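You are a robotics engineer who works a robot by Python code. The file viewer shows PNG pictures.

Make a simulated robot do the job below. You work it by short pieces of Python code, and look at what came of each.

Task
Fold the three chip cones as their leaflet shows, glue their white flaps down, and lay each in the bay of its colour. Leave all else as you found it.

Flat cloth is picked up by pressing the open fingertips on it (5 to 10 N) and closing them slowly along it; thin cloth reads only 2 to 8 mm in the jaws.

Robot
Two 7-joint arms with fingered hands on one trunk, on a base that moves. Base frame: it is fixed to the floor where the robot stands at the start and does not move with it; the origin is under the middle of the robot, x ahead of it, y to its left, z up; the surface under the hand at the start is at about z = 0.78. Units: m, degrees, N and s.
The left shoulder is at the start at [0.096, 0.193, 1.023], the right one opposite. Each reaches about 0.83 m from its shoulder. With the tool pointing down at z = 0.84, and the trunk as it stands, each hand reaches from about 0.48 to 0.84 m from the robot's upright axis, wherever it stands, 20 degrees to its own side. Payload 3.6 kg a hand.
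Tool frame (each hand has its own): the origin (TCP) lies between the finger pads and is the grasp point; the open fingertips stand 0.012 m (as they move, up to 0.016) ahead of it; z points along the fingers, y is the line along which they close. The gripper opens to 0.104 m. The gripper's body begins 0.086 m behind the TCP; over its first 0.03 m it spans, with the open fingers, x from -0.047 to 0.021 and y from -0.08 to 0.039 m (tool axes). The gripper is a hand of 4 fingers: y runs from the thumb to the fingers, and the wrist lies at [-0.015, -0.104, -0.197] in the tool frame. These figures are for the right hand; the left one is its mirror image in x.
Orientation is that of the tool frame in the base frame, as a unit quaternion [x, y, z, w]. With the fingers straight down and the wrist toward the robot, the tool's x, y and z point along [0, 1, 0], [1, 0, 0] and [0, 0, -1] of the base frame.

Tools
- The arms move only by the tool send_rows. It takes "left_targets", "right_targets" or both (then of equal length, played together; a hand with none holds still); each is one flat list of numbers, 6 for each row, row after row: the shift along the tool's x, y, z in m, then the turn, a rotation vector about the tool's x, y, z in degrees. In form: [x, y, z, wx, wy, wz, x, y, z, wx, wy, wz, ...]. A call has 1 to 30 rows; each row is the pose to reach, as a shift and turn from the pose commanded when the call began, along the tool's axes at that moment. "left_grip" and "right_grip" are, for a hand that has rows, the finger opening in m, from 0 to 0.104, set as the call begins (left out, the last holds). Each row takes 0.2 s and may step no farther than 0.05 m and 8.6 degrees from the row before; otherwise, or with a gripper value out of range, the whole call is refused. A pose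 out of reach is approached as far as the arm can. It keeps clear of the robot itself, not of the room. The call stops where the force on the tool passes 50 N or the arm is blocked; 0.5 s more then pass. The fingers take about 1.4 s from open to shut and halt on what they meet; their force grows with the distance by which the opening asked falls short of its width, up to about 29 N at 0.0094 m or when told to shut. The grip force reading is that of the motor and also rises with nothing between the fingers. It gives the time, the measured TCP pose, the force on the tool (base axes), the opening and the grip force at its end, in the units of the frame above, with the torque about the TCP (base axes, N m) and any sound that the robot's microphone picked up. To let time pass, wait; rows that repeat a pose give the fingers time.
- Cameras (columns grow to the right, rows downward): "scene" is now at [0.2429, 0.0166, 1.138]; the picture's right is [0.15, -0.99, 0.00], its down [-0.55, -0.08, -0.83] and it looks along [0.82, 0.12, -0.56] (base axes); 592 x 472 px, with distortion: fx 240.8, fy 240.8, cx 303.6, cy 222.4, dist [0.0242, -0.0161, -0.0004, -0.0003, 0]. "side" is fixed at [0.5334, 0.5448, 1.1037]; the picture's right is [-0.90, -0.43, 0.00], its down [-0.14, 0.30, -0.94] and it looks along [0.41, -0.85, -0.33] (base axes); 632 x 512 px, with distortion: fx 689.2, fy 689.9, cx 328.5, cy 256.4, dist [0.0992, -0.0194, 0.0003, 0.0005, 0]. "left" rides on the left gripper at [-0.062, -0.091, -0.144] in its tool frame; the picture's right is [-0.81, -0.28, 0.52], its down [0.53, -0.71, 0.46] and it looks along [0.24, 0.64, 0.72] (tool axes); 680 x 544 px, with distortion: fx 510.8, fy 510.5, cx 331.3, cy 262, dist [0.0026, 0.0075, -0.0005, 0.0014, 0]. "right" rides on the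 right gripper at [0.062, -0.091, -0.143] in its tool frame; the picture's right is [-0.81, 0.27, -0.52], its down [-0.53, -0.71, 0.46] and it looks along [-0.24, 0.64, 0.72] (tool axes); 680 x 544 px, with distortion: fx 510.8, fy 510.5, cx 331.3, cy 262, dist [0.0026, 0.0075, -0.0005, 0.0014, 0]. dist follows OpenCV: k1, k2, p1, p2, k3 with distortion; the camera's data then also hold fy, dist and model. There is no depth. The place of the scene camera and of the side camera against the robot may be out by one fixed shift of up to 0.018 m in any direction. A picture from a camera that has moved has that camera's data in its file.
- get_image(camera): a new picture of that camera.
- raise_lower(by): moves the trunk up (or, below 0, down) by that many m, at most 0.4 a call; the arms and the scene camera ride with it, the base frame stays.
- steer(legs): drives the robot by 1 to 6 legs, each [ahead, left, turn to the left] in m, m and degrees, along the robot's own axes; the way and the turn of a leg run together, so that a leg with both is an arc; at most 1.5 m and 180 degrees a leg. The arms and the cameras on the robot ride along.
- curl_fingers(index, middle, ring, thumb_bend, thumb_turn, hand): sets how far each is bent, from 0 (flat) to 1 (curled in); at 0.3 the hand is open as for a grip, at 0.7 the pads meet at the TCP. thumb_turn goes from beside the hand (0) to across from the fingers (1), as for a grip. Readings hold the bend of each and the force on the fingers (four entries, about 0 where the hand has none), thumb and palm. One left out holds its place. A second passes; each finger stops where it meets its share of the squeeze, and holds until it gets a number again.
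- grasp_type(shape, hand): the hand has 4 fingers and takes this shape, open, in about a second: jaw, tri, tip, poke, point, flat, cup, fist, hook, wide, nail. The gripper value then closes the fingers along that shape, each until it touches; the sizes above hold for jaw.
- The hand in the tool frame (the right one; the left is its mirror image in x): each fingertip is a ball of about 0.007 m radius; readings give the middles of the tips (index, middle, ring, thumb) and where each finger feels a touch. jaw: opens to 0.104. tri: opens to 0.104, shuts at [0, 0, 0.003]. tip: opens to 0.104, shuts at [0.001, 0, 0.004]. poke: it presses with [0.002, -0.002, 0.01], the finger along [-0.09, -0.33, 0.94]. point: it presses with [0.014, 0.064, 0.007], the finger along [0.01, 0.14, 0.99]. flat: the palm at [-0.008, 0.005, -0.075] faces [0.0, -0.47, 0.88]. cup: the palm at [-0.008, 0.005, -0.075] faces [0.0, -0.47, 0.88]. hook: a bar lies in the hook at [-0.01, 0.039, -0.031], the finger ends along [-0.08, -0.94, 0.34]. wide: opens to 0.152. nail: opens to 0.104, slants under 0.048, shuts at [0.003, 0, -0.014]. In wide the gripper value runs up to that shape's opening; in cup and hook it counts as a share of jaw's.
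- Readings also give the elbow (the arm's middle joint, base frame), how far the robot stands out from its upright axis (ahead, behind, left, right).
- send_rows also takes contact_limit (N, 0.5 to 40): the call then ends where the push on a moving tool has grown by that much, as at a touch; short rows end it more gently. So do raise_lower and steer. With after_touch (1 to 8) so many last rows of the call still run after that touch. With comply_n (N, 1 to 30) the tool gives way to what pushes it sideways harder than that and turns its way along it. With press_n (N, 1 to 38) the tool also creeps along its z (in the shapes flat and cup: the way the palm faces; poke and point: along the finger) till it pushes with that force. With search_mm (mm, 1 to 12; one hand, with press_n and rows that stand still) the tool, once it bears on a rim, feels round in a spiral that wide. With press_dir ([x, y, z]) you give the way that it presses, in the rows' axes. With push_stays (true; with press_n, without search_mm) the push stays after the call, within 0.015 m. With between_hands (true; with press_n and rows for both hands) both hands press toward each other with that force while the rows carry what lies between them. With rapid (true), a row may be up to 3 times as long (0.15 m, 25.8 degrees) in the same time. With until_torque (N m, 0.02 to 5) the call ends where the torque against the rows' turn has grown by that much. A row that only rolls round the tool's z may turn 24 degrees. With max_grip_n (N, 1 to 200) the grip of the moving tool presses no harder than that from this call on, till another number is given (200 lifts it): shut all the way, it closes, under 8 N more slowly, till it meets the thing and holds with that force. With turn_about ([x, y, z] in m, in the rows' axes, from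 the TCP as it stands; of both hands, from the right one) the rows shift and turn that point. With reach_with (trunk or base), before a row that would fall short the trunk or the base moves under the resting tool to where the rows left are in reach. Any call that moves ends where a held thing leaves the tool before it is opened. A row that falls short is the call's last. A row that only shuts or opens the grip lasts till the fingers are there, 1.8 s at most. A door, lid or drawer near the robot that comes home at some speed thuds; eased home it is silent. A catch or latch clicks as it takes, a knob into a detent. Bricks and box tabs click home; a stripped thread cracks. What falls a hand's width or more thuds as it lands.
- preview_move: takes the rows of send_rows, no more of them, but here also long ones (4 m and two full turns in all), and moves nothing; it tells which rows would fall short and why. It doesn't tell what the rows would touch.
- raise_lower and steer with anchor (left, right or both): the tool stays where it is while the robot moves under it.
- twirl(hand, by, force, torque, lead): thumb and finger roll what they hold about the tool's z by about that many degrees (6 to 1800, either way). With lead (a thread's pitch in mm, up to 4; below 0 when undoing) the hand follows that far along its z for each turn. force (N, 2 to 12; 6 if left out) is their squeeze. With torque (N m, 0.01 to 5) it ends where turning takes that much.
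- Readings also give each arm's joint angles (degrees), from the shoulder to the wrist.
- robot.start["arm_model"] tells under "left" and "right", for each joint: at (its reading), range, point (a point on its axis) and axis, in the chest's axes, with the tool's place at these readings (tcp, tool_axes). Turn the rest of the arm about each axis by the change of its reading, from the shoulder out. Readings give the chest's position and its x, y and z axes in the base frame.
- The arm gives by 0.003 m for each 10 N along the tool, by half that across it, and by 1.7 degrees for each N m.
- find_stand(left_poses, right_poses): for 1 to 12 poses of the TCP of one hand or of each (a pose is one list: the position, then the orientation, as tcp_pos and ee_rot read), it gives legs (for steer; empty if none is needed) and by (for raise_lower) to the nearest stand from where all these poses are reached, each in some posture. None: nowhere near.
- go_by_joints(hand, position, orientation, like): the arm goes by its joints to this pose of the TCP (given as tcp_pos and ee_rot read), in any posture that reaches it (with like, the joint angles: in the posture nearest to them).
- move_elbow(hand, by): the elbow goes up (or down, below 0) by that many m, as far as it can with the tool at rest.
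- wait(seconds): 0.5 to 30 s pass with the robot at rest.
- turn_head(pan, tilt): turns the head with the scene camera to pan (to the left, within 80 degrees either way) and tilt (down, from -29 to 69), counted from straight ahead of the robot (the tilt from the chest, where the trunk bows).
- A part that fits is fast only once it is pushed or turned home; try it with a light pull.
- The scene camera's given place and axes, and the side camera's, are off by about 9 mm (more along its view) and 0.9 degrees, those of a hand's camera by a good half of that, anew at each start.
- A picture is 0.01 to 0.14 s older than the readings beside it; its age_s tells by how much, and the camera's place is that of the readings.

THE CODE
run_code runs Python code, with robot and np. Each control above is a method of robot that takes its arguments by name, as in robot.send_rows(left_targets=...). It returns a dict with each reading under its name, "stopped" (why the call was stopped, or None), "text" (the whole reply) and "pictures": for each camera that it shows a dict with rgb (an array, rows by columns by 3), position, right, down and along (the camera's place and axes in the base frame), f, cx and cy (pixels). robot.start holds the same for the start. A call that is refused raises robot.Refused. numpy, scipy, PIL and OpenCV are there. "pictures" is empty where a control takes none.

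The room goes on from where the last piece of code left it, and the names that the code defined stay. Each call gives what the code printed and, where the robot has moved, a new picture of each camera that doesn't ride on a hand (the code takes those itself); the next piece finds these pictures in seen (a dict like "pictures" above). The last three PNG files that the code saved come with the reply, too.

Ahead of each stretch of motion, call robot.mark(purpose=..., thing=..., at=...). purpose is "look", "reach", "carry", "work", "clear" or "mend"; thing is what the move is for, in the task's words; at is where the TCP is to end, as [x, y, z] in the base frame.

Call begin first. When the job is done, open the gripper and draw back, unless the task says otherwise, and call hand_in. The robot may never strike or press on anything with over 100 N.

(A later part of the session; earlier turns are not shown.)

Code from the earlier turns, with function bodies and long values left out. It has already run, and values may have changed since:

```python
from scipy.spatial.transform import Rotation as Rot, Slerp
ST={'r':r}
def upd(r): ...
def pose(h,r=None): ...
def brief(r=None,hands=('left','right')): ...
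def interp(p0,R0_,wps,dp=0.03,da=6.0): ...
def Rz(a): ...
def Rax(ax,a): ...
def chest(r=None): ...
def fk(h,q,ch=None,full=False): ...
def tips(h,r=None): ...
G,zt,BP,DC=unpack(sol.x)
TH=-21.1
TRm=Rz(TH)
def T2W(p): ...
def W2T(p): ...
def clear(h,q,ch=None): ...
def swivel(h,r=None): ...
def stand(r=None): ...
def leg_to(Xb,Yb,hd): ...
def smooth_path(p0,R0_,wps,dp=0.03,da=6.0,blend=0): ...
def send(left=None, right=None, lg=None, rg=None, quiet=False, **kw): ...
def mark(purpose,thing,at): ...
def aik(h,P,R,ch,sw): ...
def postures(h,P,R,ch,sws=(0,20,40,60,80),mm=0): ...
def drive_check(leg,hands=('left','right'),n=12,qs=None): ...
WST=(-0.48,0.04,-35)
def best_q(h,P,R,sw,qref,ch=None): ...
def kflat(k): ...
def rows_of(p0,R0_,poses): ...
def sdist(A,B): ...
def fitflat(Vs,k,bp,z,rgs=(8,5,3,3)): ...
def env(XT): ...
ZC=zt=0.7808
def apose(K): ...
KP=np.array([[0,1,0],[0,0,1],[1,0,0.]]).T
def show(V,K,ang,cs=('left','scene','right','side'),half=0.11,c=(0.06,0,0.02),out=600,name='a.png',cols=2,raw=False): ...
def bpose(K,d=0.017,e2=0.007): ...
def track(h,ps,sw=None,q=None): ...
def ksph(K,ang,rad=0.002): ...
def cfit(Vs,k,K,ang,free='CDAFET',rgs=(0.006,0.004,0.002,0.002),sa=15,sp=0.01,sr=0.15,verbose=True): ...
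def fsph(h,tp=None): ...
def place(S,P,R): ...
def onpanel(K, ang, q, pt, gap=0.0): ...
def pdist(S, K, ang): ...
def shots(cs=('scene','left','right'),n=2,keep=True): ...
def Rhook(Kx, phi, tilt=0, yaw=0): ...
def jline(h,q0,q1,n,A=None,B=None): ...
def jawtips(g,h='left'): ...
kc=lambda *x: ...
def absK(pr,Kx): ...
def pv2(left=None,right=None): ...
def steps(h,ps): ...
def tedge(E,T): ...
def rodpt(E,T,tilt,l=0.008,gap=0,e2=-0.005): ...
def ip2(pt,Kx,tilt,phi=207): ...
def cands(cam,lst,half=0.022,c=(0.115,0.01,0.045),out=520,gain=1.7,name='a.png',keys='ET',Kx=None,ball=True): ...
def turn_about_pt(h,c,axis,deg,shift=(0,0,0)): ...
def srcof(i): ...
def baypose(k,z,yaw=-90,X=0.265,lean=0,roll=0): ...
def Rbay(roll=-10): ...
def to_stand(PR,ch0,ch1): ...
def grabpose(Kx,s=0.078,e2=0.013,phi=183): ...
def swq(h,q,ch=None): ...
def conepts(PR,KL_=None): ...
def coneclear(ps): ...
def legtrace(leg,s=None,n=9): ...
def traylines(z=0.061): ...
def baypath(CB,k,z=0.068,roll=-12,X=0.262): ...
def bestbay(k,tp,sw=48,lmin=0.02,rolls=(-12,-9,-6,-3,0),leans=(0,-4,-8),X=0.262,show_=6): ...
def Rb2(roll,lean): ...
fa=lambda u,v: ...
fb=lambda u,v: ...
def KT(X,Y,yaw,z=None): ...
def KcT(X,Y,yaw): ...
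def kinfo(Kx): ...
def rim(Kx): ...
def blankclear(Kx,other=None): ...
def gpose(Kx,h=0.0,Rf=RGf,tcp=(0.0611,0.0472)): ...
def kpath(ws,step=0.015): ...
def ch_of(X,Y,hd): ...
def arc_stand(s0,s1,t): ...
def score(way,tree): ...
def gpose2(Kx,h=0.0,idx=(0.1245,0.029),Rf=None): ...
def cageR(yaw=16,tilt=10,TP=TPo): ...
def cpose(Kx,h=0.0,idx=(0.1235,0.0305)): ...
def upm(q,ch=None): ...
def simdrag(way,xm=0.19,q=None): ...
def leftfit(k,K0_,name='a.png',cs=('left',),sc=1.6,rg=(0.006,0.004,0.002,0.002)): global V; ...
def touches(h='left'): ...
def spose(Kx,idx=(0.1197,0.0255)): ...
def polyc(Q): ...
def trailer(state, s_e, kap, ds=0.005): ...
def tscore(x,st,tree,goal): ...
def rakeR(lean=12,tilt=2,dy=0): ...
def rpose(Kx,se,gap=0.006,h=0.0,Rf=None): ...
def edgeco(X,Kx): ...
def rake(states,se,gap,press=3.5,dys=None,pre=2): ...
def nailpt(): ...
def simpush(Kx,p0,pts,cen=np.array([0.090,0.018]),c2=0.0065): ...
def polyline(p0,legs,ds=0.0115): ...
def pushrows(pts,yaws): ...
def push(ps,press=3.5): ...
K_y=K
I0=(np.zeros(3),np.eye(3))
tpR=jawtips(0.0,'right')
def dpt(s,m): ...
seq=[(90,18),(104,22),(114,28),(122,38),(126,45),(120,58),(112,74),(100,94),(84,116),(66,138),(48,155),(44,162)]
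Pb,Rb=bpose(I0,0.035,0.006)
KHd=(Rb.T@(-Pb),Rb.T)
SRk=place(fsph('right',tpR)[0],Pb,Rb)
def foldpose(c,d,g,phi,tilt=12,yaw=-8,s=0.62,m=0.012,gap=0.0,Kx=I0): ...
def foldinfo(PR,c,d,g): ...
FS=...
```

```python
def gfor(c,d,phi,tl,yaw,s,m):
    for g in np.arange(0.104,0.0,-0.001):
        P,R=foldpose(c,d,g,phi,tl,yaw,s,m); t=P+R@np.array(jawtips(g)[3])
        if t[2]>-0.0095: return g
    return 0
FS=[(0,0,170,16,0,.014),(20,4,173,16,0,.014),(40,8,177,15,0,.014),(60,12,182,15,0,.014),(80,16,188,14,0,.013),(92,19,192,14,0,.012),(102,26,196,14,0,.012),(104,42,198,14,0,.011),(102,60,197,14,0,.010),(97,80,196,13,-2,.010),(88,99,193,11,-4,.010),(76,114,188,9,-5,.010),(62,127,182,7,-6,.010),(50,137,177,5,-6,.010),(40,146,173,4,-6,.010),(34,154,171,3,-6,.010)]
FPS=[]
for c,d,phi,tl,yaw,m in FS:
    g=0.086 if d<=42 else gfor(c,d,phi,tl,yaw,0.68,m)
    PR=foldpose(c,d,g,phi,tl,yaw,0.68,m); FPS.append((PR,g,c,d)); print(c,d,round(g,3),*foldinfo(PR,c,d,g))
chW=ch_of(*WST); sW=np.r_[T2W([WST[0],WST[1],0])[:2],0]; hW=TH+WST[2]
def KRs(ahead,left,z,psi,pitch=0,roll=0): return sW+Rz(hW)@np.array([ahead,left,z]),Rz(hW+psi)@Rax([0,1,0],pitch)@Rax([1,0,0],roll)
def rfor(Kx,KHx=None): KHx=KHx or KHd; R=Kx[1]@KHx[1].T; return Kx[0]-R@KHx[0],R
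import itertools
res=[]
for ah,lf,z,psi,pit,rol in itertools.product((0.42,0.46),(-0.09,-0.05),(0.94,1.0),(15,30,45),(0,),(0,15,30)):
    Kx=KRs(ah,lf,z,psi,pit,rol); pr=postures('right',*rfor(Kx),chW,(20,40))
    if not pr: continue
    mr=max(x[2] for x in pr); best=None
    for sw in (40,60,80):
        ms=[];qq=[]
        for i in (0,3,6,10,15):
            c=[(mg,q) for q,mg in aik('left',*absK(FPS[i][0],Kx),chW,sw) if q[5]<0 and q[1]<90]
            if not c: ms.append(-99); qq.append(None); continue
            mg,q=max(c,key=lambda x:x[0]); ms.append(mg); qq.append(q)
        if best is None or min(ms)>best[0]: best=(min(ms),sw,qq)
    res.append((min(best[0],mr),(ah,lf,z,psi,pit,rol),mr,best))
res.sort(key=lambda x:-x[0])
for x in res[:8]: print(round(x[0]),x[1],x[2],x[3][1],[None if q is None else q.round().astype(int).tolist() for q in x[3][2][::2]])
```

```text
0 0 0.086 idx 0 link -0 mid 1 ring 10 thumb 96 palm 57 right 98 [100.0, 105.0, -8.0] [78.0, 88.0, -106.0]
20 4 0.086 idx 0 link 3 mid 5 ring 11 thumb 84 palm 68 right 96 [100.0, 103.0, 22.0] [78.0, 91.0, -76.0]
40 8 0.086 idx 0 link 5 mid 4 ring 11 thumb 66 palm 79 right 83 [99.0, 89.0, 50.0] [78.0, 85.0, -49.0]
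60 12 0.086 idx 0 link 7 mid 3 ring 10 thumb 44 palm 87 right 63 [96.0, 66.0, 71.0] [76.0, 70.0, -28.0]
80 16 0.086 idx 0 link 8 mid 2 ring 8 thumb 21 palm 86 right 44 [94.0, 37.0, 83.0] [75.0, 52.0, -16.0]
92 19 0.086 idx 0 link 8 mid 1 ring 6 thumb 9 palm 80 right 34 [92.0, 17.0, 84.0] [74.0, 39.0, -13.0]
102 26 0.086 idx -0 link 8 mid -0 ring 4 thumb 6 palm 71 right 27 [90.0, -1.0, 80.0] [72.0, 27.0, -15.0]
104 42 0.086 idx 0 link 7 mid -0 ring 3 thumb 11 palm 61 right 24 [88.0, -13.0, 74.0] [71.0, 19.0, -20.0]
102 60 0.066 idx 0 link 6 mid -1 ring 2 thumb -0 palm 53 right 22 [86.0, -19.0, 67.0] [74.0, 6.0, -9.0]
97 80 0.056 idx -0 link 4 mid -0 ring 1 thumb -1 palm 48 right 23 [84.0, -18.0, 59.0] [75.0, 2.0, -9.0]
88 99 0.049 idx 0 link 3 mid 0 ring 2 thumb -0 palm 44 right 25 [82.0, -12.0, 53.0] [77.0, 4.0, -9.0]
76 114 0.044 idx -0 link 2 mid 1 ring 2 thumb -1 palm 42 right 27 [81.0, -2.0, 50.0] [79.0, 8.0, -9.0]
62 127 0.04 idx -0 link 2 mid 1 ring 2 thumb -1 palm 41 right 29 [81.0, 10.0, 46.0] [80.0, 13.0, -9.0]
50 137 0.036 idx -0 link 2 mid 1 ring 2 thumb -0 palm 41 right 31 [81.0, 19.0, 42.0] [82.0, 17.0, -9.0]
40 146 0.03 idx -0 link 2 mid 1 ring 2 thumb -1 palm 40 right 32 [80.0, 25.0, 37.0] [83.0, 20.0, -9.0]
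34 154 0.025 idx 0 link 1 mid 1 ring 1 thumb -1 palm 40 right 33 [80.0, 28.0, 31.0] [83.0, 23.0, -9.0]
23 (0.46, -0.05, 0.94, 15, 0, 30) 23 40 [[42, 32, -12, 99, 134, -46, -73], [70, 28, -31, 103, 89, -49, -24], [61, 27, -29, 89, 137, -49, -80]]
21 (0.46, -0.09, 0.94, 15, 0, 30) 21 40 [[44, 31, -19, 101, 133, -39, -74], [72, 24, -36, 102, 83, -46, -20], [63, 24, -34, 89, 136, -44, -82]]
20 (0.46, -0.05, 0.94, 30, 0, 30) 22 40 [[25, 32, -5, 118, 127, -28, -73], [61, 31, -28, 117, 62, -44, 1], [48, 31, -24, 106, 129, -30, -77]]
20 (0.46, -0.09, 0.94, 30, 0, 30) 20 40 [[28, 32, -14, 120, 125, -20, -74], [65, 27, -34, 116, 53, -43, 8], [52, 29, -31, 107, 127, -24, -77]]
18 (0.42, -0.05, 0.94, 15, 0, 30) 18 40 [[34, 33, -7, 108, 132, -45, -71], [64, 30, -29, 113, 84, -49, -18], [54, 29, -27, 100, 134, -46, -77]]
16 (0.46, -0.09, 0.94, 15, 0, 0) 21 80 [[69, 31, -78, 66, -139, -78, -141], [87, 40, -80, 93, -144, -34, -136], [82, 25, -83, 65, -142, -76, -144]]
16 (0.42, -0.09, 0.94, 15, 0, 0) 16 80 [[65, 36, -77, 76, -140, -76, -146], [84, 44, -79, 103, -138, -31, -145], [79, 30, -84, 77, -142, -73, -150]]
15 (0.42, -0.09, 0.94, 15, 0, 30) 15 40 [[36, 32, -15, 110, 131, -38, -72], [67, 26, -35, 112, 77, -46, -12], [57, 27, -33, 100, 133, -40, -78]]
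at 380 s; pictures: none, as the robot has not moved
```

```python
r=ST['r']; print(r['left_fingertips'],np.round(jawtips(0.056),3).tolist(),r['left_opening'],r['left_bend'])
for cand in ((0.46,-0.05,0.94,15,0,30),(0.43,-0.07,0.96,18,0,30),(0.43,-0.07,0.98,20,0,30),(0.42,-0.07,0.98,20,0,35),(0.42,-0.07,0.96,25,0,30)):
    Kx=KRs(*cand); print(cand,W2T(Kx[0]).round(3),postures('right',*rfor(Kx),chW,(20,40)),{k:round(float(v.min()),3) for k,v in env(W2T(ksph(Kx,np.zeros(6))[:,:3])).items() if v.min()<0.12})
    for sw in (40,55):
        q=np.array([42,32,-12,99,134,-46,-73.]); o={}; qs=[]
        for PR,g,c,d in FPS:
            q1=best_q('left',*absK(PR,Kx),sw,q,chW)
            if q1 is None: qs.append(None); continue
            q=q1; qs.append(q)
            for k,v in clear('left',q,chW).items(): o[k]=min(o.get(k,9),v)
        print('  ',sw,{k:v for k,v in o.items() if v<0.1},[None if q is None else q.round().astype(int).tolist() for q in (qs[0],qs[6],qs[-1])])
P,R=pose('left'); print(W2T(P),W2T(tips('left')))
```

```text
[[-0.006, 0.0335, 0.0039], [0.0113, 0.035, 0.0043], [0.0272, 0.0363, 0.0003], [-0.0006, -0.0357, 0.0026]] [[-0.006, 0.035, 0.007], [0.011, 0.035, 0.008], [0.028, 0.036, 0.004], [0.0, -0.036, 0.006]] 0.056 [0.49, 0.49, 0.48, 0.48, 1.0]
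(0.46, -0.05, 0.94, 15, 0, 30) [-0.132 -0.265  0.161] [(20, [30, 20, -44, 121, -95, -47, 125], 23), (20, [30, 20, -44, 121, 85, 47, -55], 23), (40, [44, 31, -61, 121, -86, -65, 125], 23), (40, [44, 31, -61, 121, 94, 65, -55], 23)] {'leaf': 0.071}
   40 {'table': 0.078, 'bottle': -0.002} [[42, 32, -12, 99, 134, -46, -73], [70, 28, -31, 103, 89, -49, -24], [61, 27, -29, 89, 137, -49, -80]]
   55 {'table': 0.08, 'bottle': -0.002} [[47, 43, -25, 99, 154, -39, -88], [78, 37, -45, 103, 98, -37, -25], [68, 35, -44, 89, 156, -43, -93]]
(0.43, -0.07, 0.96, 18, 0, 30) [-0.168 -0.264  0.181] [(20, [23, 24, -39, 130, -93, -42, 123], 14), (20, [23, 24, -39, 130, 87, 42, -57], 14), (40, [38, 36, -56, 130, -86, -60, 124], 14), (40, [38, 36, -56, 130, 94, 60, -56], 14)] {'leaf': 0.098}
   40 {'table': 0.094, 'bottle': 0.038} [[34, 33, -10, 114, 128, -37, -67], [68, 28, -31, 114, 76, -48, -9], [56, 29, -29, 103, 130, -39, -73]]
   55 {'bottle': 0.038} [[39, 45, -21, 114, 151, -28, -85], [77, 38, -45, 114, 80, -35, -5], [64, 38, -43, 103, 153, -31, -90]]
(0.43, -0.07, 0.98, 20, 0, 30) [-0.168 -0.264  0.201] [(20, [23, 24, -37, 134, -87, -38, 118], 10), (20, [23, 24, -37, 134, 93, 38, -62], 10), (40, [37, 36, -53, 134, -82, -57, 121], 10), (40, [37, 36, -53, 134, 98, 57, -59], 10)] {'leaf': 0.105}
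   40 {'bottle': 0.055} [[33, 34, -8, 118, 123, -33, -60], [69, 29, -31, 116, 72, -49, -2], [56, 30, -28, 107, 126, -35, -67]]
   55 {'bottle': 0.055} [[37, 46, -19, 118, 147, -24, -80], [78, 38, -44, 116, 75, -36, 3], [64, 40, -42, 107, 150, -27, -85]]
(0.42, -0.07, 0.98, 20, 0, 35) [-0.176 -0.258  0.201] [(20, [23, 25, -40, 135, -86, -43, 120], 9), (20, [23, 25, -40, 135, 94, 43, -60], 9), (40, [38, 37, -57, 135, -81, -62, 123], 9), (40, [38, 37, -57, 135, 99, 62, -57], 9)] {'leaf': 0.114}
   40 {'bottle': 0.076} [[34, 35, -6, 124, 109, -34, -45], [72, 28, -31, 118, 68, -55, 3], [56, 31, -27, 111, 114, -36, -54]]
   55 {'bottle': 0.076} [[37, 48, -16, 124, 127, -22, -59], [81, 37, -45, 118, 71, -43, 9], [64, 41, -41, 111, 134, -25, -68]]
(0.42, -0.07, 0.96, 25, 0, 30) [-0.176 -0.258  0.181] [(20, [18, 24, -33, 132, -96, -31, 131], 12), (20, [18, 24, -33, 132, 84, 31, -49], 12), (40, [31, 38, -50, 132, -88, -50, 130], 12), (40, [31, 38, -50, 132, 92, 50, -50], 12)] {}
   40 {'bottle': 0.064} [[24, 33, -6, 124, 122, -29, -65], [63, 30, -30, 123, 62, -47, 5], [48, 31, -26, 113, 123, -30, -69]]
   55 {'bottle': 0.064} [[27, 45, -15, 124, 150, -19, -89], [72, 40, -43, 123, 61, -35, 15], [56, 41, -40, 113, 151, -21, -92]]
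[ 0.134  -0.2377  0.0208] [[ 0.1656 -0.2444  0.0095]
 [ 0.1678 -0.2272  0.0102]
 [ 0.1707 -0.2118  0.0152]
 [ 0.0985 -0.2369  0.0257]]
at 380 s; pictures: none, as the robot has not moved
```

```python
KWp=(0.43,-0.075,0.96,22,0,30); KWs=KRs(*KWp)
P,R=pose('left'); Pl=P+T2W([0.0,0.0,0.16])-T2W([0,0,0.0])
psL=smooth_path(P,R,[(Pl,R)],0.03,6); tr=track('left',psL); ql=tr[-1][0]; print(tr[-1],swq('left',ql))
leg=leg_to(*WST); print(leg,drive_check(leg,qs={'left':ql}))
pv2(left=psL)
S86=fsph('left',jawtips(0.086))
for off in ((0,0.06,-0.01),(-0.03,0.07,0.0),(-0.05,0.07,0.0),(-0.04,0.08,0.02)):
    PRw=absK((FPS[0][0][0]+np.array(off),FPS[0][0][1]),KWs); qw=best_q('left',*PRw,42,np.array([30,33,-8,120,125,-33,-66.]),chW)
    o={}
    for t in np.linspace(0,1,25):
        q=ql+(qw-ql)*t
        for k,v in clear('left',q,chW).items(): o[k]=min(o.get(k,9),v)
    print(off,W2T(PRw[0]).round(3),qw.round(),{k:v for k,v in clear('left',qw,chW).items() if v<0.1},'path',{k:v for k,v in o.items() if v<0.1})
for t in np.linspace(0,1,9): print(W2T(fk('left',ql+(qw-ql)*t,chW)[0]).round(3))
```

```text
(array([  96.2125,   78.362 ,  -51.5553,  140.5952,   73.5673, -113.    ,   98.8277]), np.float64(0.0001371965707153818)) 81
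[-0.2464874513006316, 0.05932527423628657, 13.699999999999996] {'left': {'table': 0.252, 'wall': 0.283, 'leaf': 0.098, 'tray': 0.314, 'leg': 0.282, 'bottle': 0.136}, 'right': {'table': 0.231, 'wall': 0.669, 'leaf': 0.219, 'tray': 0.355, 'leg': 0.376, 'bottle': 0.387}}
every row is in reach
left fingertips at the last pose, as now bent (base frame): [[0.784, -0.109, 0.948], [0.792, -0.094, 0.949], [0.8, -0.081, 0.954], [0.723, -0.077, 0.964]]
(0, 0.06, -0.01) [-0.042 -0.119  0.203] [ 24.  35.   4. 122. 127. -39. -62.] {} path {}
(-0.03, 0.07, 0.0) [-0.07  -0.109  0.216] [ 18.  34.   8. 129. 123. -37. -57.] {} path {}
(-0.05, 0.07, 0.0) [-0.09  -0.104  0.216] [ 15.  33.   9. 133. 122. -37. -56.] {} path {}
(-0.04, 0.08, 0.02) [-0.08  -0.108  0.239] [ 19.  35.   9. 134. 119. -35. -50.] {} path {}
[-0.007  0.084  0.181]
[-0.05   0.035  0.159]
[-0.096 -0.006  0.15 ]
[-0.137 -0.042  0.153]
[-0.167 -0.073  0.168]
[-0.179 -0.099  0.191]
[-0.169 -0.118  0.216]
[-0.135 -0.123  0.235]
[-0.08  -0.108  0.239]
at 380 s; pictures: scene, side
```

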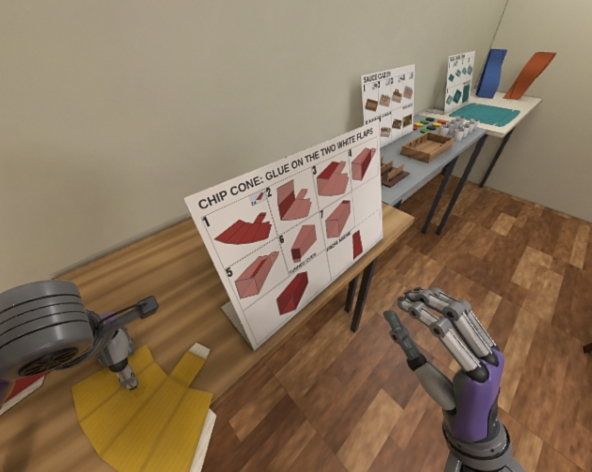

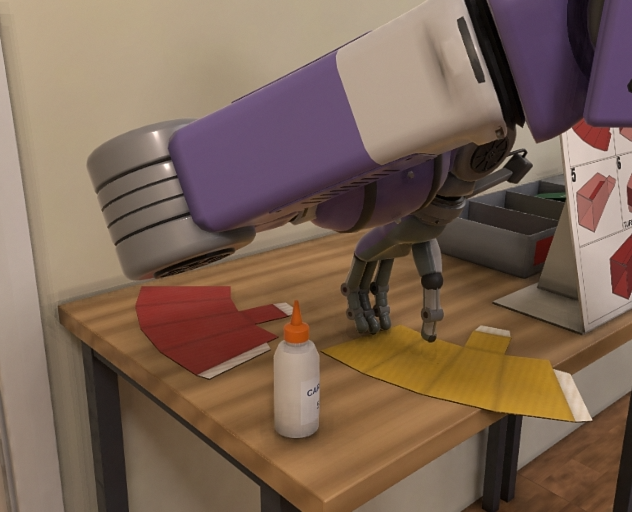

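```python
P,R=pose('left'); up=np.array([0,0,1.])
ps0=smooth_path(P,R,[(P+up*0.035+T2W([0.006,0,0])-T2W([0,0,0]),R)],0.02,6); q0=track('left',ps0)[-1][0]; print(q0.round())
PRw=absK((FPS[0][0][0]+np.array((0,0.06,-0.01)),FPS[0][0][1]),KWs); qw=best_q('left',*PRw,42,np.array([30,33,-8,120,125,-33,-66.]),chW)
out=[]
for j1,j2,j3,j4,j5,j6,j7 in itertools.product((45,60),(50,62),(-10,5),(122,132),(90,110),(-60,-45),(-10,-40)):
    qm=np.array([j1,j2,j3,j4,j5,j6,j7.__float__()]); o={}; zs=[]
    for t in np.linspace(0,1,13):
        q=q0+(qm-q0)*t; zs.append(W2T(fk('left',q)[0])[2])
        for k,v in clear('left',q).items(): o[k]=min(o.get(k,9),v)
    if o['table']<0.015 or o['leaf']<0.04 or o['bottle']<0.04 or min(zs)<zs[0]-0.002: continue
    dc=drive_check(leg,('left',),6,{'left':qm})['left']
    out.append((np.abs(qm-q0).sum()+np.abs(qw-qm).sum(),qm,min(o['leaf'],o['bottle']),min(dc.values()),W2T(fk('left',qm)[0]).round(3),W2T(fk('left',qm,chW)[0]).round(3)))
out.sort(key=lambda x:x[0]); print(len(out),np.abs(qw-q0).sum())
for x in out[:10]: print(x)
```

```text
[  43.   67.  -22.  138.   44. -108.   91.]
7 399.6717553631625
(np.float64(404.4854914173645), array([ 45.,  62.,   5., 122.,  90., -60., -10.]), 0.049, 0.058, array([ 0.157, -0.383,  0.223]), array([ 0.051, -0.052,  0.223]))
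(np.float64(404.4854914173646), array([ 45.,  62.,   5., 122.,  90., -60., -40.]), 0.044, 0.049, array([ 0.177, -0.383,  0.219]), array([ 0.069, -0.047,  0.219]))
(np.float64(404.4854914173646), array([ 45.,  62.,   5., 122.,  90., -45., -10.]), 0.046, 0.068, array([ 0.17 , -0.413,  0.272]), array([ 0.07 , -0.078,  0.272]))
(np.float64(434.4854914173646), array([ 60.,  62.,   5., 122.,  90., -60., -10.]), 0.056, 0.079, array([ 0.17 , -0.397,  0.333]), array([ 0.066, -0.063,  0.333]))
(np.float64(434.4854914173646), array([ 60.,  62.,   5., 122.,  90., -60., -40.]), 0.046, 0.079, array([ 0.19 , -0.397,  0.332]), array([ 0.085, -0.058,  0.332]))
(np.float64(434.4854914173646), array([ 60.,  62.,   5., 122.,  90., -45., -10.]), 0.052, 0.079, array([ 0.173, -0.416,  0.388]), array([ 0.074, -0.08 ,  0.388]))
(np.float64(434.4854914173646), array([ 60.,  62.,   5., 122.,  90., -45., -40.]), 0.04, 0.079, array([ 0.193, -0.416,  0.388]), array([ 0.093, -0.075,  0.388]))
at 380 s; pictures: none, as the robot has not moved
```

```python
out=[]
for j1,j2,j3,j4,j5,j6,j7 in itertools.product((45,52),(62,68),(-5,5),(128,135),(75,90),(-75,-62),(30,0)):
    qm=np.array([j1,j2,j3,j4,j5,j6,float(j7)]); o={}; zs=[]
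    for t in np.linspace(0,1,9):
        q=q0+(qm-q0)*t; zs.append(W2T(fk('left',q)[0])[2])
        for k,v in clear('left',q).items(): o[k]=min(o.get(k,9),v)
    if o['table']<0.015 or o['leaf']<0.06 or o['bottle']<0.05 or min(zs)<zs[0]-0.002: continue
    dc=drive_check(leg,('left',),9,{'left':qm})['left']
    if min(dc.values())<0.06: continue
    out.append((np.abs(qm-q0).sum()+np.abs(qw-qm).sum(),qm,min(o['leaf'],o['bottle']),min(dc.values()),W2T(fk('left',qm)[0]).round(3),W2T(fk('left',qm,chW)[0]).round(3)))
out.sort(key=lambda x:x[0]-300*min(x[2],x[3]))
for x in out[:5]: print(x)
qm=out[0][1]; psL=ps0+jline('left',q0,qm,14,ps0[-1]); print(steps('left',psL)); pv2(left=psL)
o={}
for t in np.linspace(0,1,15):
    for k,v in clear('left',qm+(qw-qm)*t,chW).items(): o[k]=min(o.get(k,9),v)
print(o)
```

```text
(np.float64(404.4854914173646), array([ 45.,  62.,   5., 128.,  75., -75.,  30.]), 0.064, 0.068, array([ 0.151, -0.356,  0.194]), array([ 0.038, -0.027,  0.194]))
(np.float64(404.4854914173646), array([ 45.,  62.,   5., 128.,  75., -62.,  30.]), 0.064, 0.068, array([ 0.153, -0.39 ,  0.231]), array([ 0.048, -0.059,  0.231]))
(np.float64(405.023344307324), array([ 45.,  68.,  -5., 128.,  75., -75.,  30.]), 0.064, 0.073, array([ 0.137, -0.333,  0.141]), array([ 0.019, -0.008,  0.141]))
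(np.float64(405.023344307324), array([ 45.,  68.,  -5., 128.,  75., -75.,   0.]), 0.064, 0.063, array([ 0.153, -0.322,  0.135]), array([0.032, 0.006, 0.135]))
(np.float64(406.3562464395059), array([ 45.,  68.,   5., 128.,  75., -75.,  30.]), 0.064, 0.088, array([ 0.169, -0.338,  0.201]), array([ 0.051, -0.005,  0.201]))
(np.float64(0.018), np.float64(6.0))
every row is in reach
left fingertips at the last pose, as now bent (base frame): [[0.727, -0.242, 0.974], [0.744, -0.242, 0.969], [0.76, -0.24, 0.968], [0.724, -0.173, 0.965]]
{'table': 0.146, 'wall': 0.378, 'leaf': 0.332, 'tray': 0.485, 'leg': 0.194, 'bottle': 0.1}
at 380 s; pictures: scene, side
```

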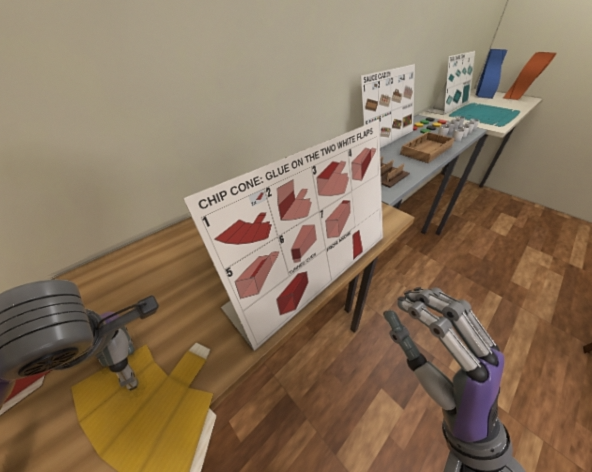

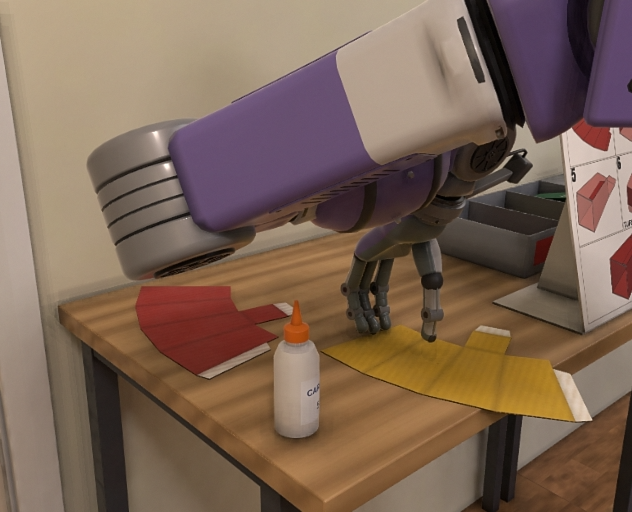

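```python
psL=ps0+jline('left',q0,qm,11,ps0[-1]); print(steps('left',psL))
mark('clear','yellow chip cone',psL[-1][0])
r=send(left=psL); print(r['left_joint angles'],swivel('left'))
dc=drive_check(leg_to(*WST)); print(dc)
if not r['stopped'] and min(min(v.values()) for v in dc.values())>0.045:
    mark('reach','yellow chip cone',apose(K_y)[0])
    r=upd(robot.steer(legs=[leg_to(*WST)])); brief(r); print(stand(),chest()[0])
V=shots(('scene','side','right')); 
bp=fitflat([V['scene'],V['side'],V['right']],'yellow',[*K_y[0][:2],np.arctan2(K_y[1][1,0],K_y[1][0,0])],ZC,(5,3,3))
show(V,K_y,np.zeros(6),cs=('scene','side','right'),half=0.14,c=(0.07,0.02,0),cols=3,out=560)
```

```text
(np.float64(0.022), np.float64(7.6))
t 383.9 stopped: None
  left p [0.7286, -0.2076, 0.9735] q [0.983, 0.061, -0.157, 0.067] F [0.5, -0.8, -0.2] open 0.0568 gf 0.0 ff [0.0, 0.1, 0.0, 0.0, 0.0, 0.1] J [45.0, 71.6, -0.6, 127.8, 78.6, -65.2, 32.5] elb [0.8485, 0.1877, 1.0368]
  > left joints allow a turn about the tool's z of: [200.0, -140.0]
[45.0, 71.6, -0.6, 127.8, 78.6, -65.2, 32.5] 67
{'left': {'table': 0.209, 'wall': 0.263, 'leaf': 0.07, 'tray': 0.259, 'leg': 0.249, 'bottle': 0.116}, 'right': {'table': 0.231, 'wall': 0.669, 'leaf': 0.219, 'tray': 0.355, 'leg': 0.376, 'bottle': 0.387}}
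t 386.1 stopped: None
  left p [0.7423, 0.1386, 0.973] q [0.97, 0.177, -0.147, 0.085] F [0.6, -1.0, -0.4] open 0.0568 gf 0.1 ff [0.1, 0.0, 0.0, 0.0, 0.0, 0.0] J [44.9, 71.7, -0.5, 127.8, 78.5, -65.2, 32.5] elb [0.7648, 0.5523, 1.0392]
  right p [0.4214, 0.0066, 0.9672] q [0.539, 0.331, 0.536, 0.559] F [0.6, 0.1, 0.1] open 0.0234 gf 0.0 ff [0.1, 0.0, 0.0, 0.0, 0.0, 0.0] J [23.6, 48.1, -41.2, 119.4, 43.1, 60.3, -3.5] elb [-0.0188, 0.1047, 0.9027]
[ -0.4751   0.0389 -35.4   ] [0.3191 0.3407 1.1376]
fit 41 41 0.15 [ 0.0167 -0.1812  0.0018] -66.26457631363436
at 386 s; pictures: scene, side, a.png
```

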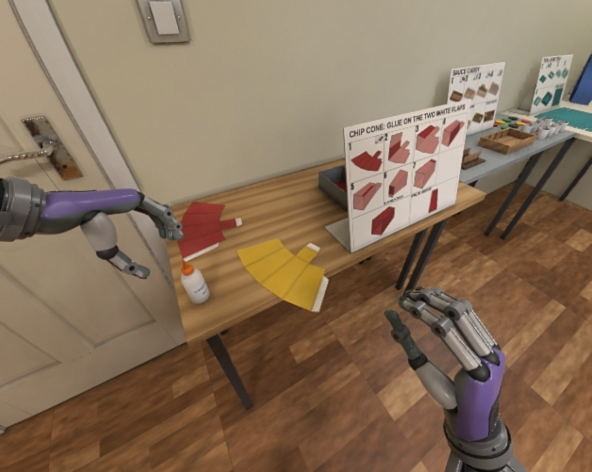

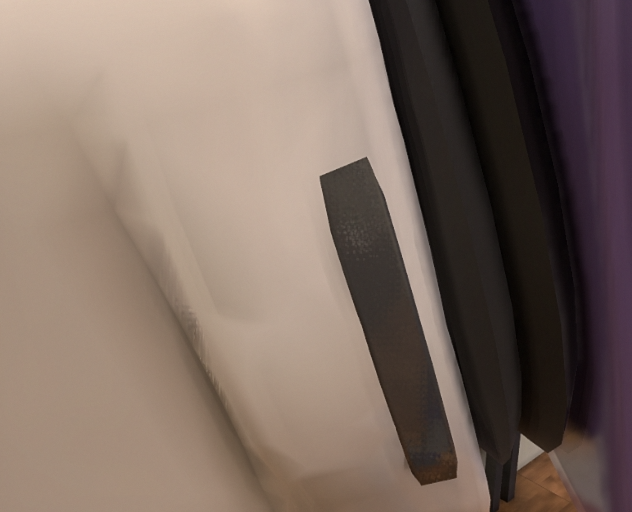

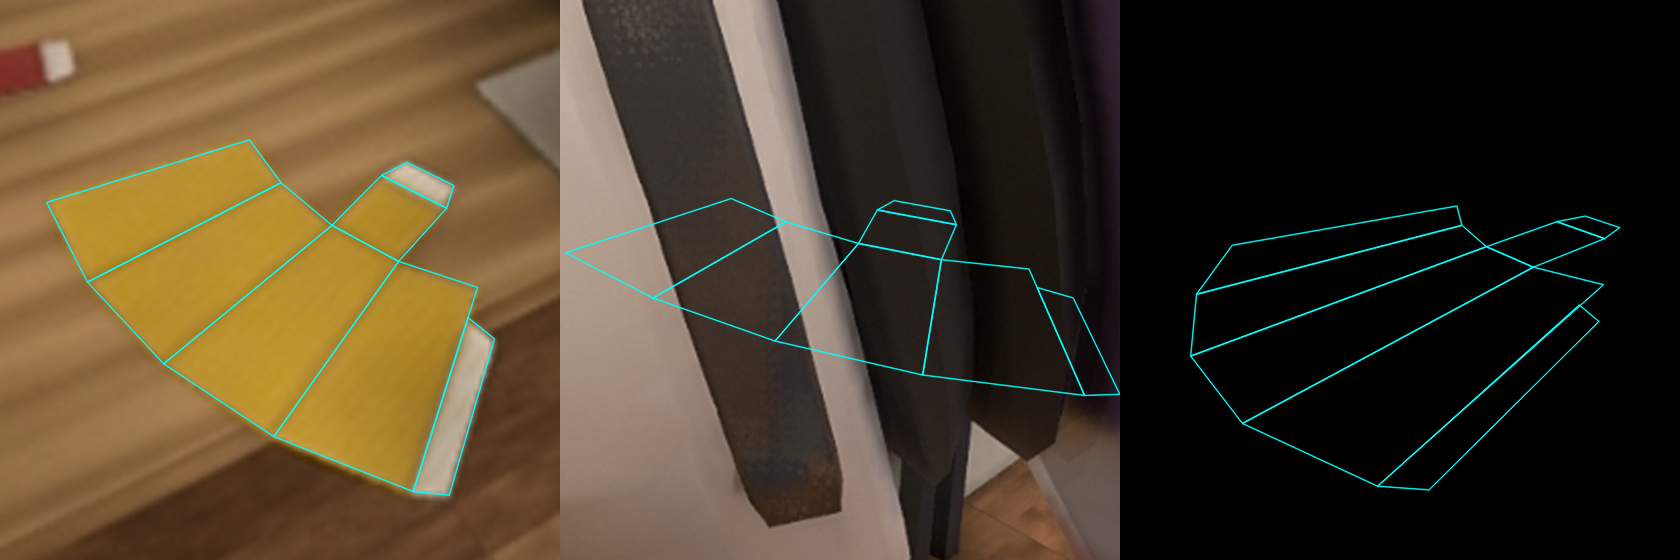

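```python
BP['yellow']=bp; K=kflat('yellow'); print(kinfo(K))
PICK=KT(-0.050,-0.222,-25); PICK=(np.r_[PICK[0][:2],ZC],PICK[1]); print(kinfo(PICK),blankclear(PICK))
Pa,Ra=apose(K); Pb,Rb=apose(PICK); print(W2T(Pa),W2T(Pb))
P,R=pose('right'); print(W2T(P))
pre=(Pa-Ra[:,2]*0.055,Ra)
ps=smooth_path(P,R,[pre],0.03,6,0)+interp(*pre,[(Pa,Ra)],0.014,5)
ps=smooth_path(P,R,ps,0.05,8,1)
S30=fsph('right',jawtips(0.03,'right'))[0]
print([round(float(min(v.min() for v in pdist(place(S30,*x),K,np.zeros(6)).values())),3) for x in ps],[round(float((env(W2T(place(S30,*x)[:,:3]))['table']-S30[:,3]).min()),3) for x in ps])
pt=smooth_path(Pa,Ra,[(Pb,Rb)],0.01,4); tr=track('right',ps+pt); print([x[0].round() for x in (tr[len(ps)-1],tr[-1])],max(x[1] for x in tr),steps('right',ps))
print([round(float((env(W2T(place(S30,*x)[:,:3]))['table']-S30[:,3]).min()),3) for x in pt])
t=robot.preview_move(right_targets=rows_of(P,R,ps+pt))['text']; print(t[:200])
if t.startswith('every'):
    mark('reach','yellow chip cone',Pa)
    r=send(right=ps,rg=0.03)
    V=shots(('scene','left','right')); print(W2T(tips('right')))
    show(V,K,np.zeros(6),cs=('scene','left','right'),half=0.08,c=(0.03,-0.06,0),cols=3,out=560)
```

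```text
(array([ 0.0167, -0.1812]), -66.3, array([ 0.0602, -0.2367]))
(array([-0.05 , -0.222]), -25.0, array([ 0.0193, -0.2349])) {'foot': 0.06, 'tray': 0.201, 'wall': 0.36, 'bottle': 0.043}
[-0.0343 -0.2342  0.0011] [-0.0534 -0.2955  0.0011]
[-0.2133 -0.2677  0.1882]
[0.172, 0.144, 0.115, 0.087, 0.061, 0.037, 0.021, 0.018, 0.015, 0.014, 0.014, 0.014] [0.229, 0.202, 0.176, 0.15, 0.127, 0.105, 0.087, 0.072, 0.059, 0.046, 0.034, 0.021]
[array([ 39.,   2., -45.,  61.,  33.,  67., -30.]), array([ 59.,  20., -62.,  46.,  24.,  78.,  20.])] 4.963538120589556e-05 (np.float64(0.029), np.float64(4.5))
[0.023, 0.024, 0.026, 0.028, 0.029, 0.031, 0.033, 0.035, 0.036, 0.038, 0.04]
every row is in reach
right fingertips at the last pose, as now bent (base frame): [[0.563, -0.072, 0.798], [0.563, -0.089, 0.798], [0.558, -0.105, 0.799], [0.563, -0.078, 0.762]]
t 388.9 stopped: None
  right p [0.599, -0.0267, 0.7808] q [0.653, 0.27, 0.268, 0.655] F [0.2, 1.3, -0.4] open 0.0308 gf 0.0 ff [0.1, 0.1, 0.0, 0.0, 0.0, 0.0] J [38.2, 2.0, -43.9, 62.0, 32.3, 67.1, -29.4] elb [0.2123, 0.1744, 0.8182]
  > right joints allow a turn about the tool's z of: [80.0, -290.0]
[[-0.0302 -0.2304  0.0239]
 [-0.0367 -0.2466  0.0242]
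 [-0.0472 -0.2591  0.0251]
 [-0.0335 -0.2367 -0.0212]]
at 389 s; pictures: scene, side, a.png
```

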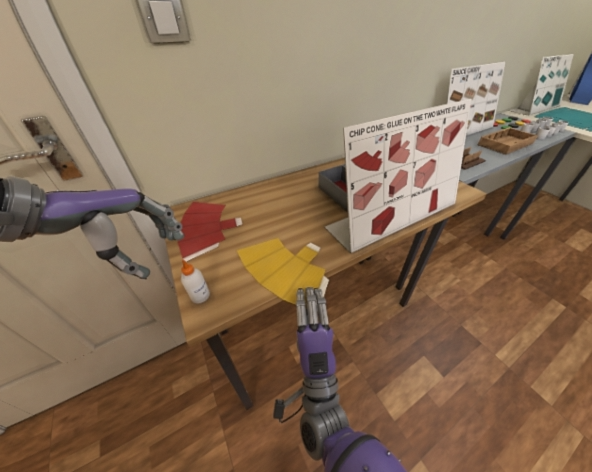

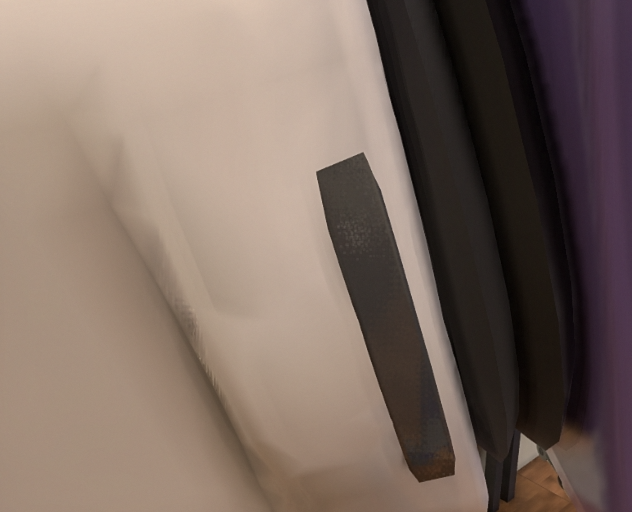

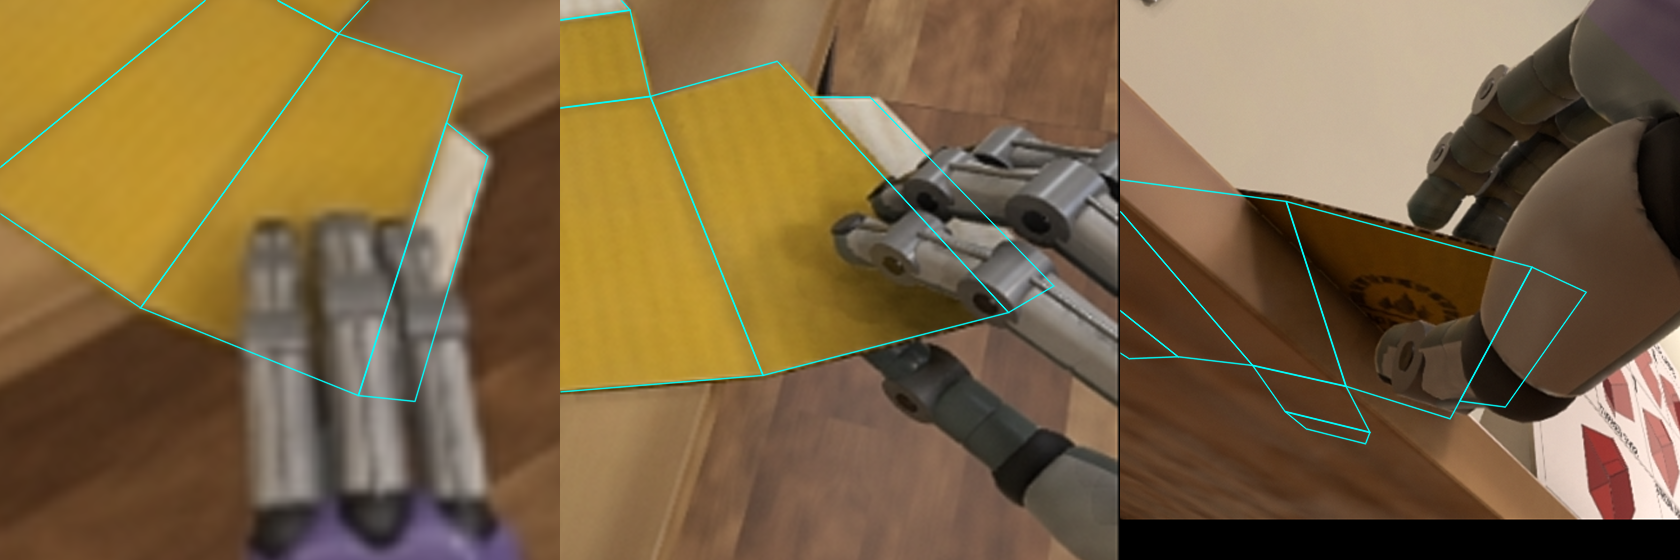

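```python
def apose2(K,pit=7): return K[0]+K[1]@np.array([0.028,-0.068,0.0003]),K[1]@Rz(42)@Rax([0,1,0],pit)@KP
Pa,Ra=apose2(K); Pb,Rb=apose2(PICK)
P,R=pose('right'); mark('reach','yellow chip cone',Pa)
r=send(right=interp(P,R,[(Pa,Ra,2)])+[(Pa,Ra)]*2,rg=0.0,max_grip_n=12); print(r['right_fingertips'],r['right_bend'])
if r['right_grasp_force']>6:
    mark('carry','yellow chip cone',Pb)
    r=send(right=smooth_path(Pa,Ra,[(Pb,Rb)],0.01,5)); print(r['right_fingertips'])
V=shots(('scene','left','right')); Kf,a=cfit([V[c] for c in ('scene','left','right')],'yellow',PICK,np.zeros(6),free='AF',sa=4); print(kinfo(Kf),W2T(Kf[0]),Rot.from_matrix(TRm.T@Kf[1]).as_euler('ZYX',degrees=True))
show(V,Kf,a,cs=('scene','left','right'),half=0.13,c=(0.06,0.0,0),cols=3,out=560)
```

```text
t 390.2 stopped: None
  right p [0.6005, -0.0262, 0.7812] q [0.693, 0.284, 0.252, 0.612] F [-0.2, 0.2, 0.2] open 0.0057 gf 0.1 ff [0.1, 0.1, 0.1, 0.1, 0.1, 0.1] J [34.0, 3.5, -41.7, 72.2, 35.6, 55.5, -34.1] elb [0.1903, 0.1908, 0.8169]
  > right joints allow a turn about the tool's z of: [60.0, -280.0]
[[0.0063, 0.0109, 0.0044], [-0.0109, 0.0056, 0.0036], [-0.0272, 0.0069, 0.0], [0.0005, -0.0101, 0.0032]] [0.66, 0.7, 0.7, 0.68, 1.0]
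fit [5, 29, 4] inl 0.85 ang {'C': 0.0, 'D': 0.0, 'A': 31.6, 'F': -2.5, 'E': 0.0, 'T': 0.0} sd [0.6 0.6 1.1 2.1 7.1]
(array([-0.0365, -0.2019]), -33.7, array([ 0.0294, -0.2271])) [-0.0365 -0.2019  0.011 ] [-33.6668   5.67    27.7973]
at 390 s; pictures: scene, side, a.png
```

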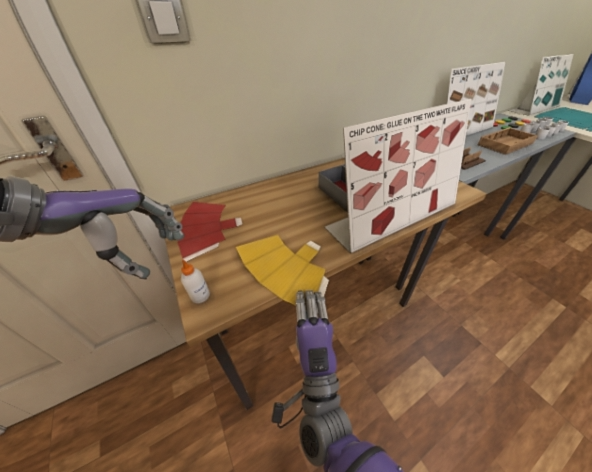

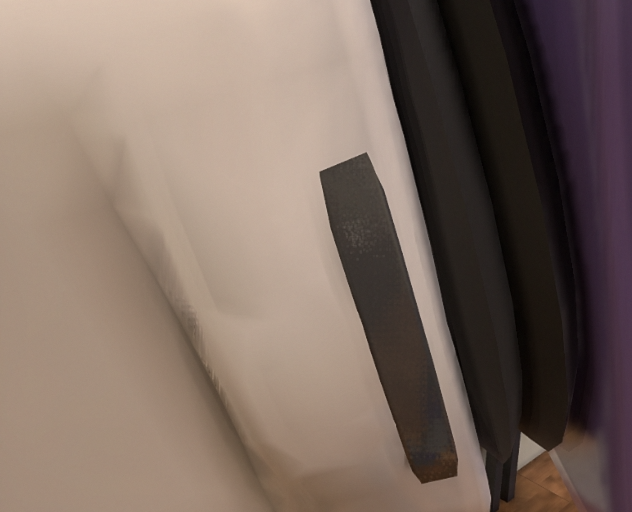

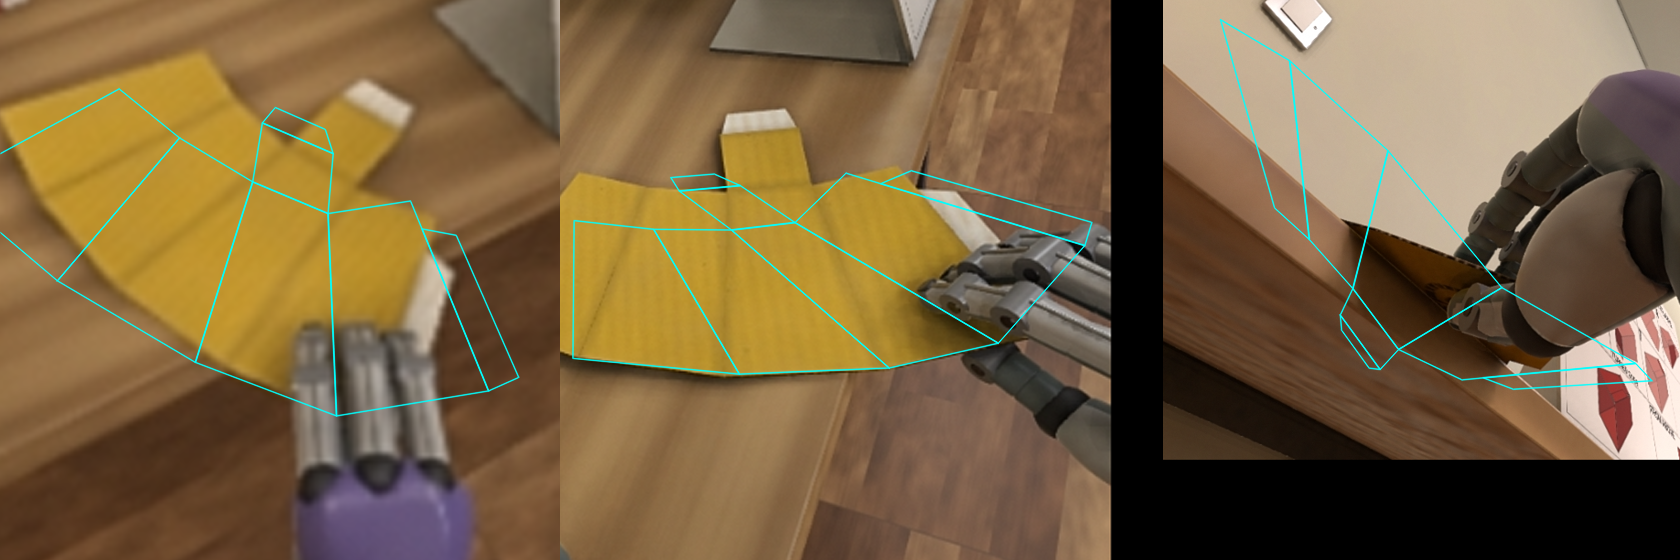

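```python
r=send(right=[(Pa,Ra)]*3); print(r['right_fingertips'],r['right_bend'],r['right_touch'])
if r['right_grasp_force']>6:
    mark('carry','yellow chip cone',Pb)
    r=send(right=smooth_path(Pa,Ra,[(Pb,Rb)],0.01,5)); print(r['right_fingertips']); Kg=PICK
else: Kg=K
V=shots(('scene','left','right')); Kf,a=cfit([V[c] for c in ('scene','left','right')],'yellow',Kg,np.zeros(6),free='AF',sa=4); print(kinfo(Kf),W2T(Kf[0]),Rot.from_matrix(TRm.T@Kf[1]).as_euler('ZYX',degrees=True))
show(V,Kf,a,cs=('scene','left','right'),half=0.13,c=(0.06,0.0,0),cols=3,out=560)
```

```text
t 391.4 stopped: None
  right p [0.6003, -0.0279, 0.7809] q [0.693, 0.283, 0.252, 0.614] F [0.2, 0.4, 0.0] open 0.0001 gf 11.9 ff [5.4, 3.6, 1.8, 0.0, 10.2, 0.0] J [34.2, 3.4, -41.7, 72.0, 35.6, 55.6, -34.0] elb [0.191, 0.1895, 0.8161]
  > right joints allow a turn about the tool's z of: [60.0, -280.0]
[[0.0064, 0.006, 0.0031], [-0.0116, 0.0036, 0.0035], [-0.0278, 0.0015, 0.0], [-0.0002, -0.008, 0.0016]] [0.71, 0.71, 0.71, 0.69, 1.0] [[0.0064, 0.0009, 0.0056], [-0.0106, -0.0014, 0.0048], [-0.0284, -0.0037, 0.0005], [-0.0004, -0.0024, 0.0004]]
t 393.7 stopped: None
  right p [0.5605, -0.0753, 0.7808] q [0.55, 0.511, 0.449, 0.484] F [-1.0, 1.1, 1.1] open 0.0002 gf 12.1 ff [5.7, 3.7, 3.0, 0.0, 10.8, 0.0] J [57.5, 26.9, -62.3, 59.7, 24.5, 64.7, 18.5] elb [0.1486, 0.0378, 0.8759]
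  > right joints allow a turn about the tool's z of: [80.0, -160.0]
[[0.0064, 0.006, 0.0031], [-0.0108, 0.0043, 0.0032], [-0.0266, 0.0012, 0.0005], [-0.0001, -0.0085, 0.0029]]
fit [41, 84, 7] inl 0.99 ang {'C': 0.0, 'D': 0.0, 'A': -0.0, 'F': 4.0, 'E': 0.0, 'T': 0.0} sd [0.2 0.3 0.2 1.  4. ]
(array([-0.0537, -0.2204]), -24.2, array([ 0.0156, -0.2324])) [-0.0537 -0.2204  0.0105] [-24.1547  -2.565    7.6523]
at 394 s; pictures: scene, side, a.png
```

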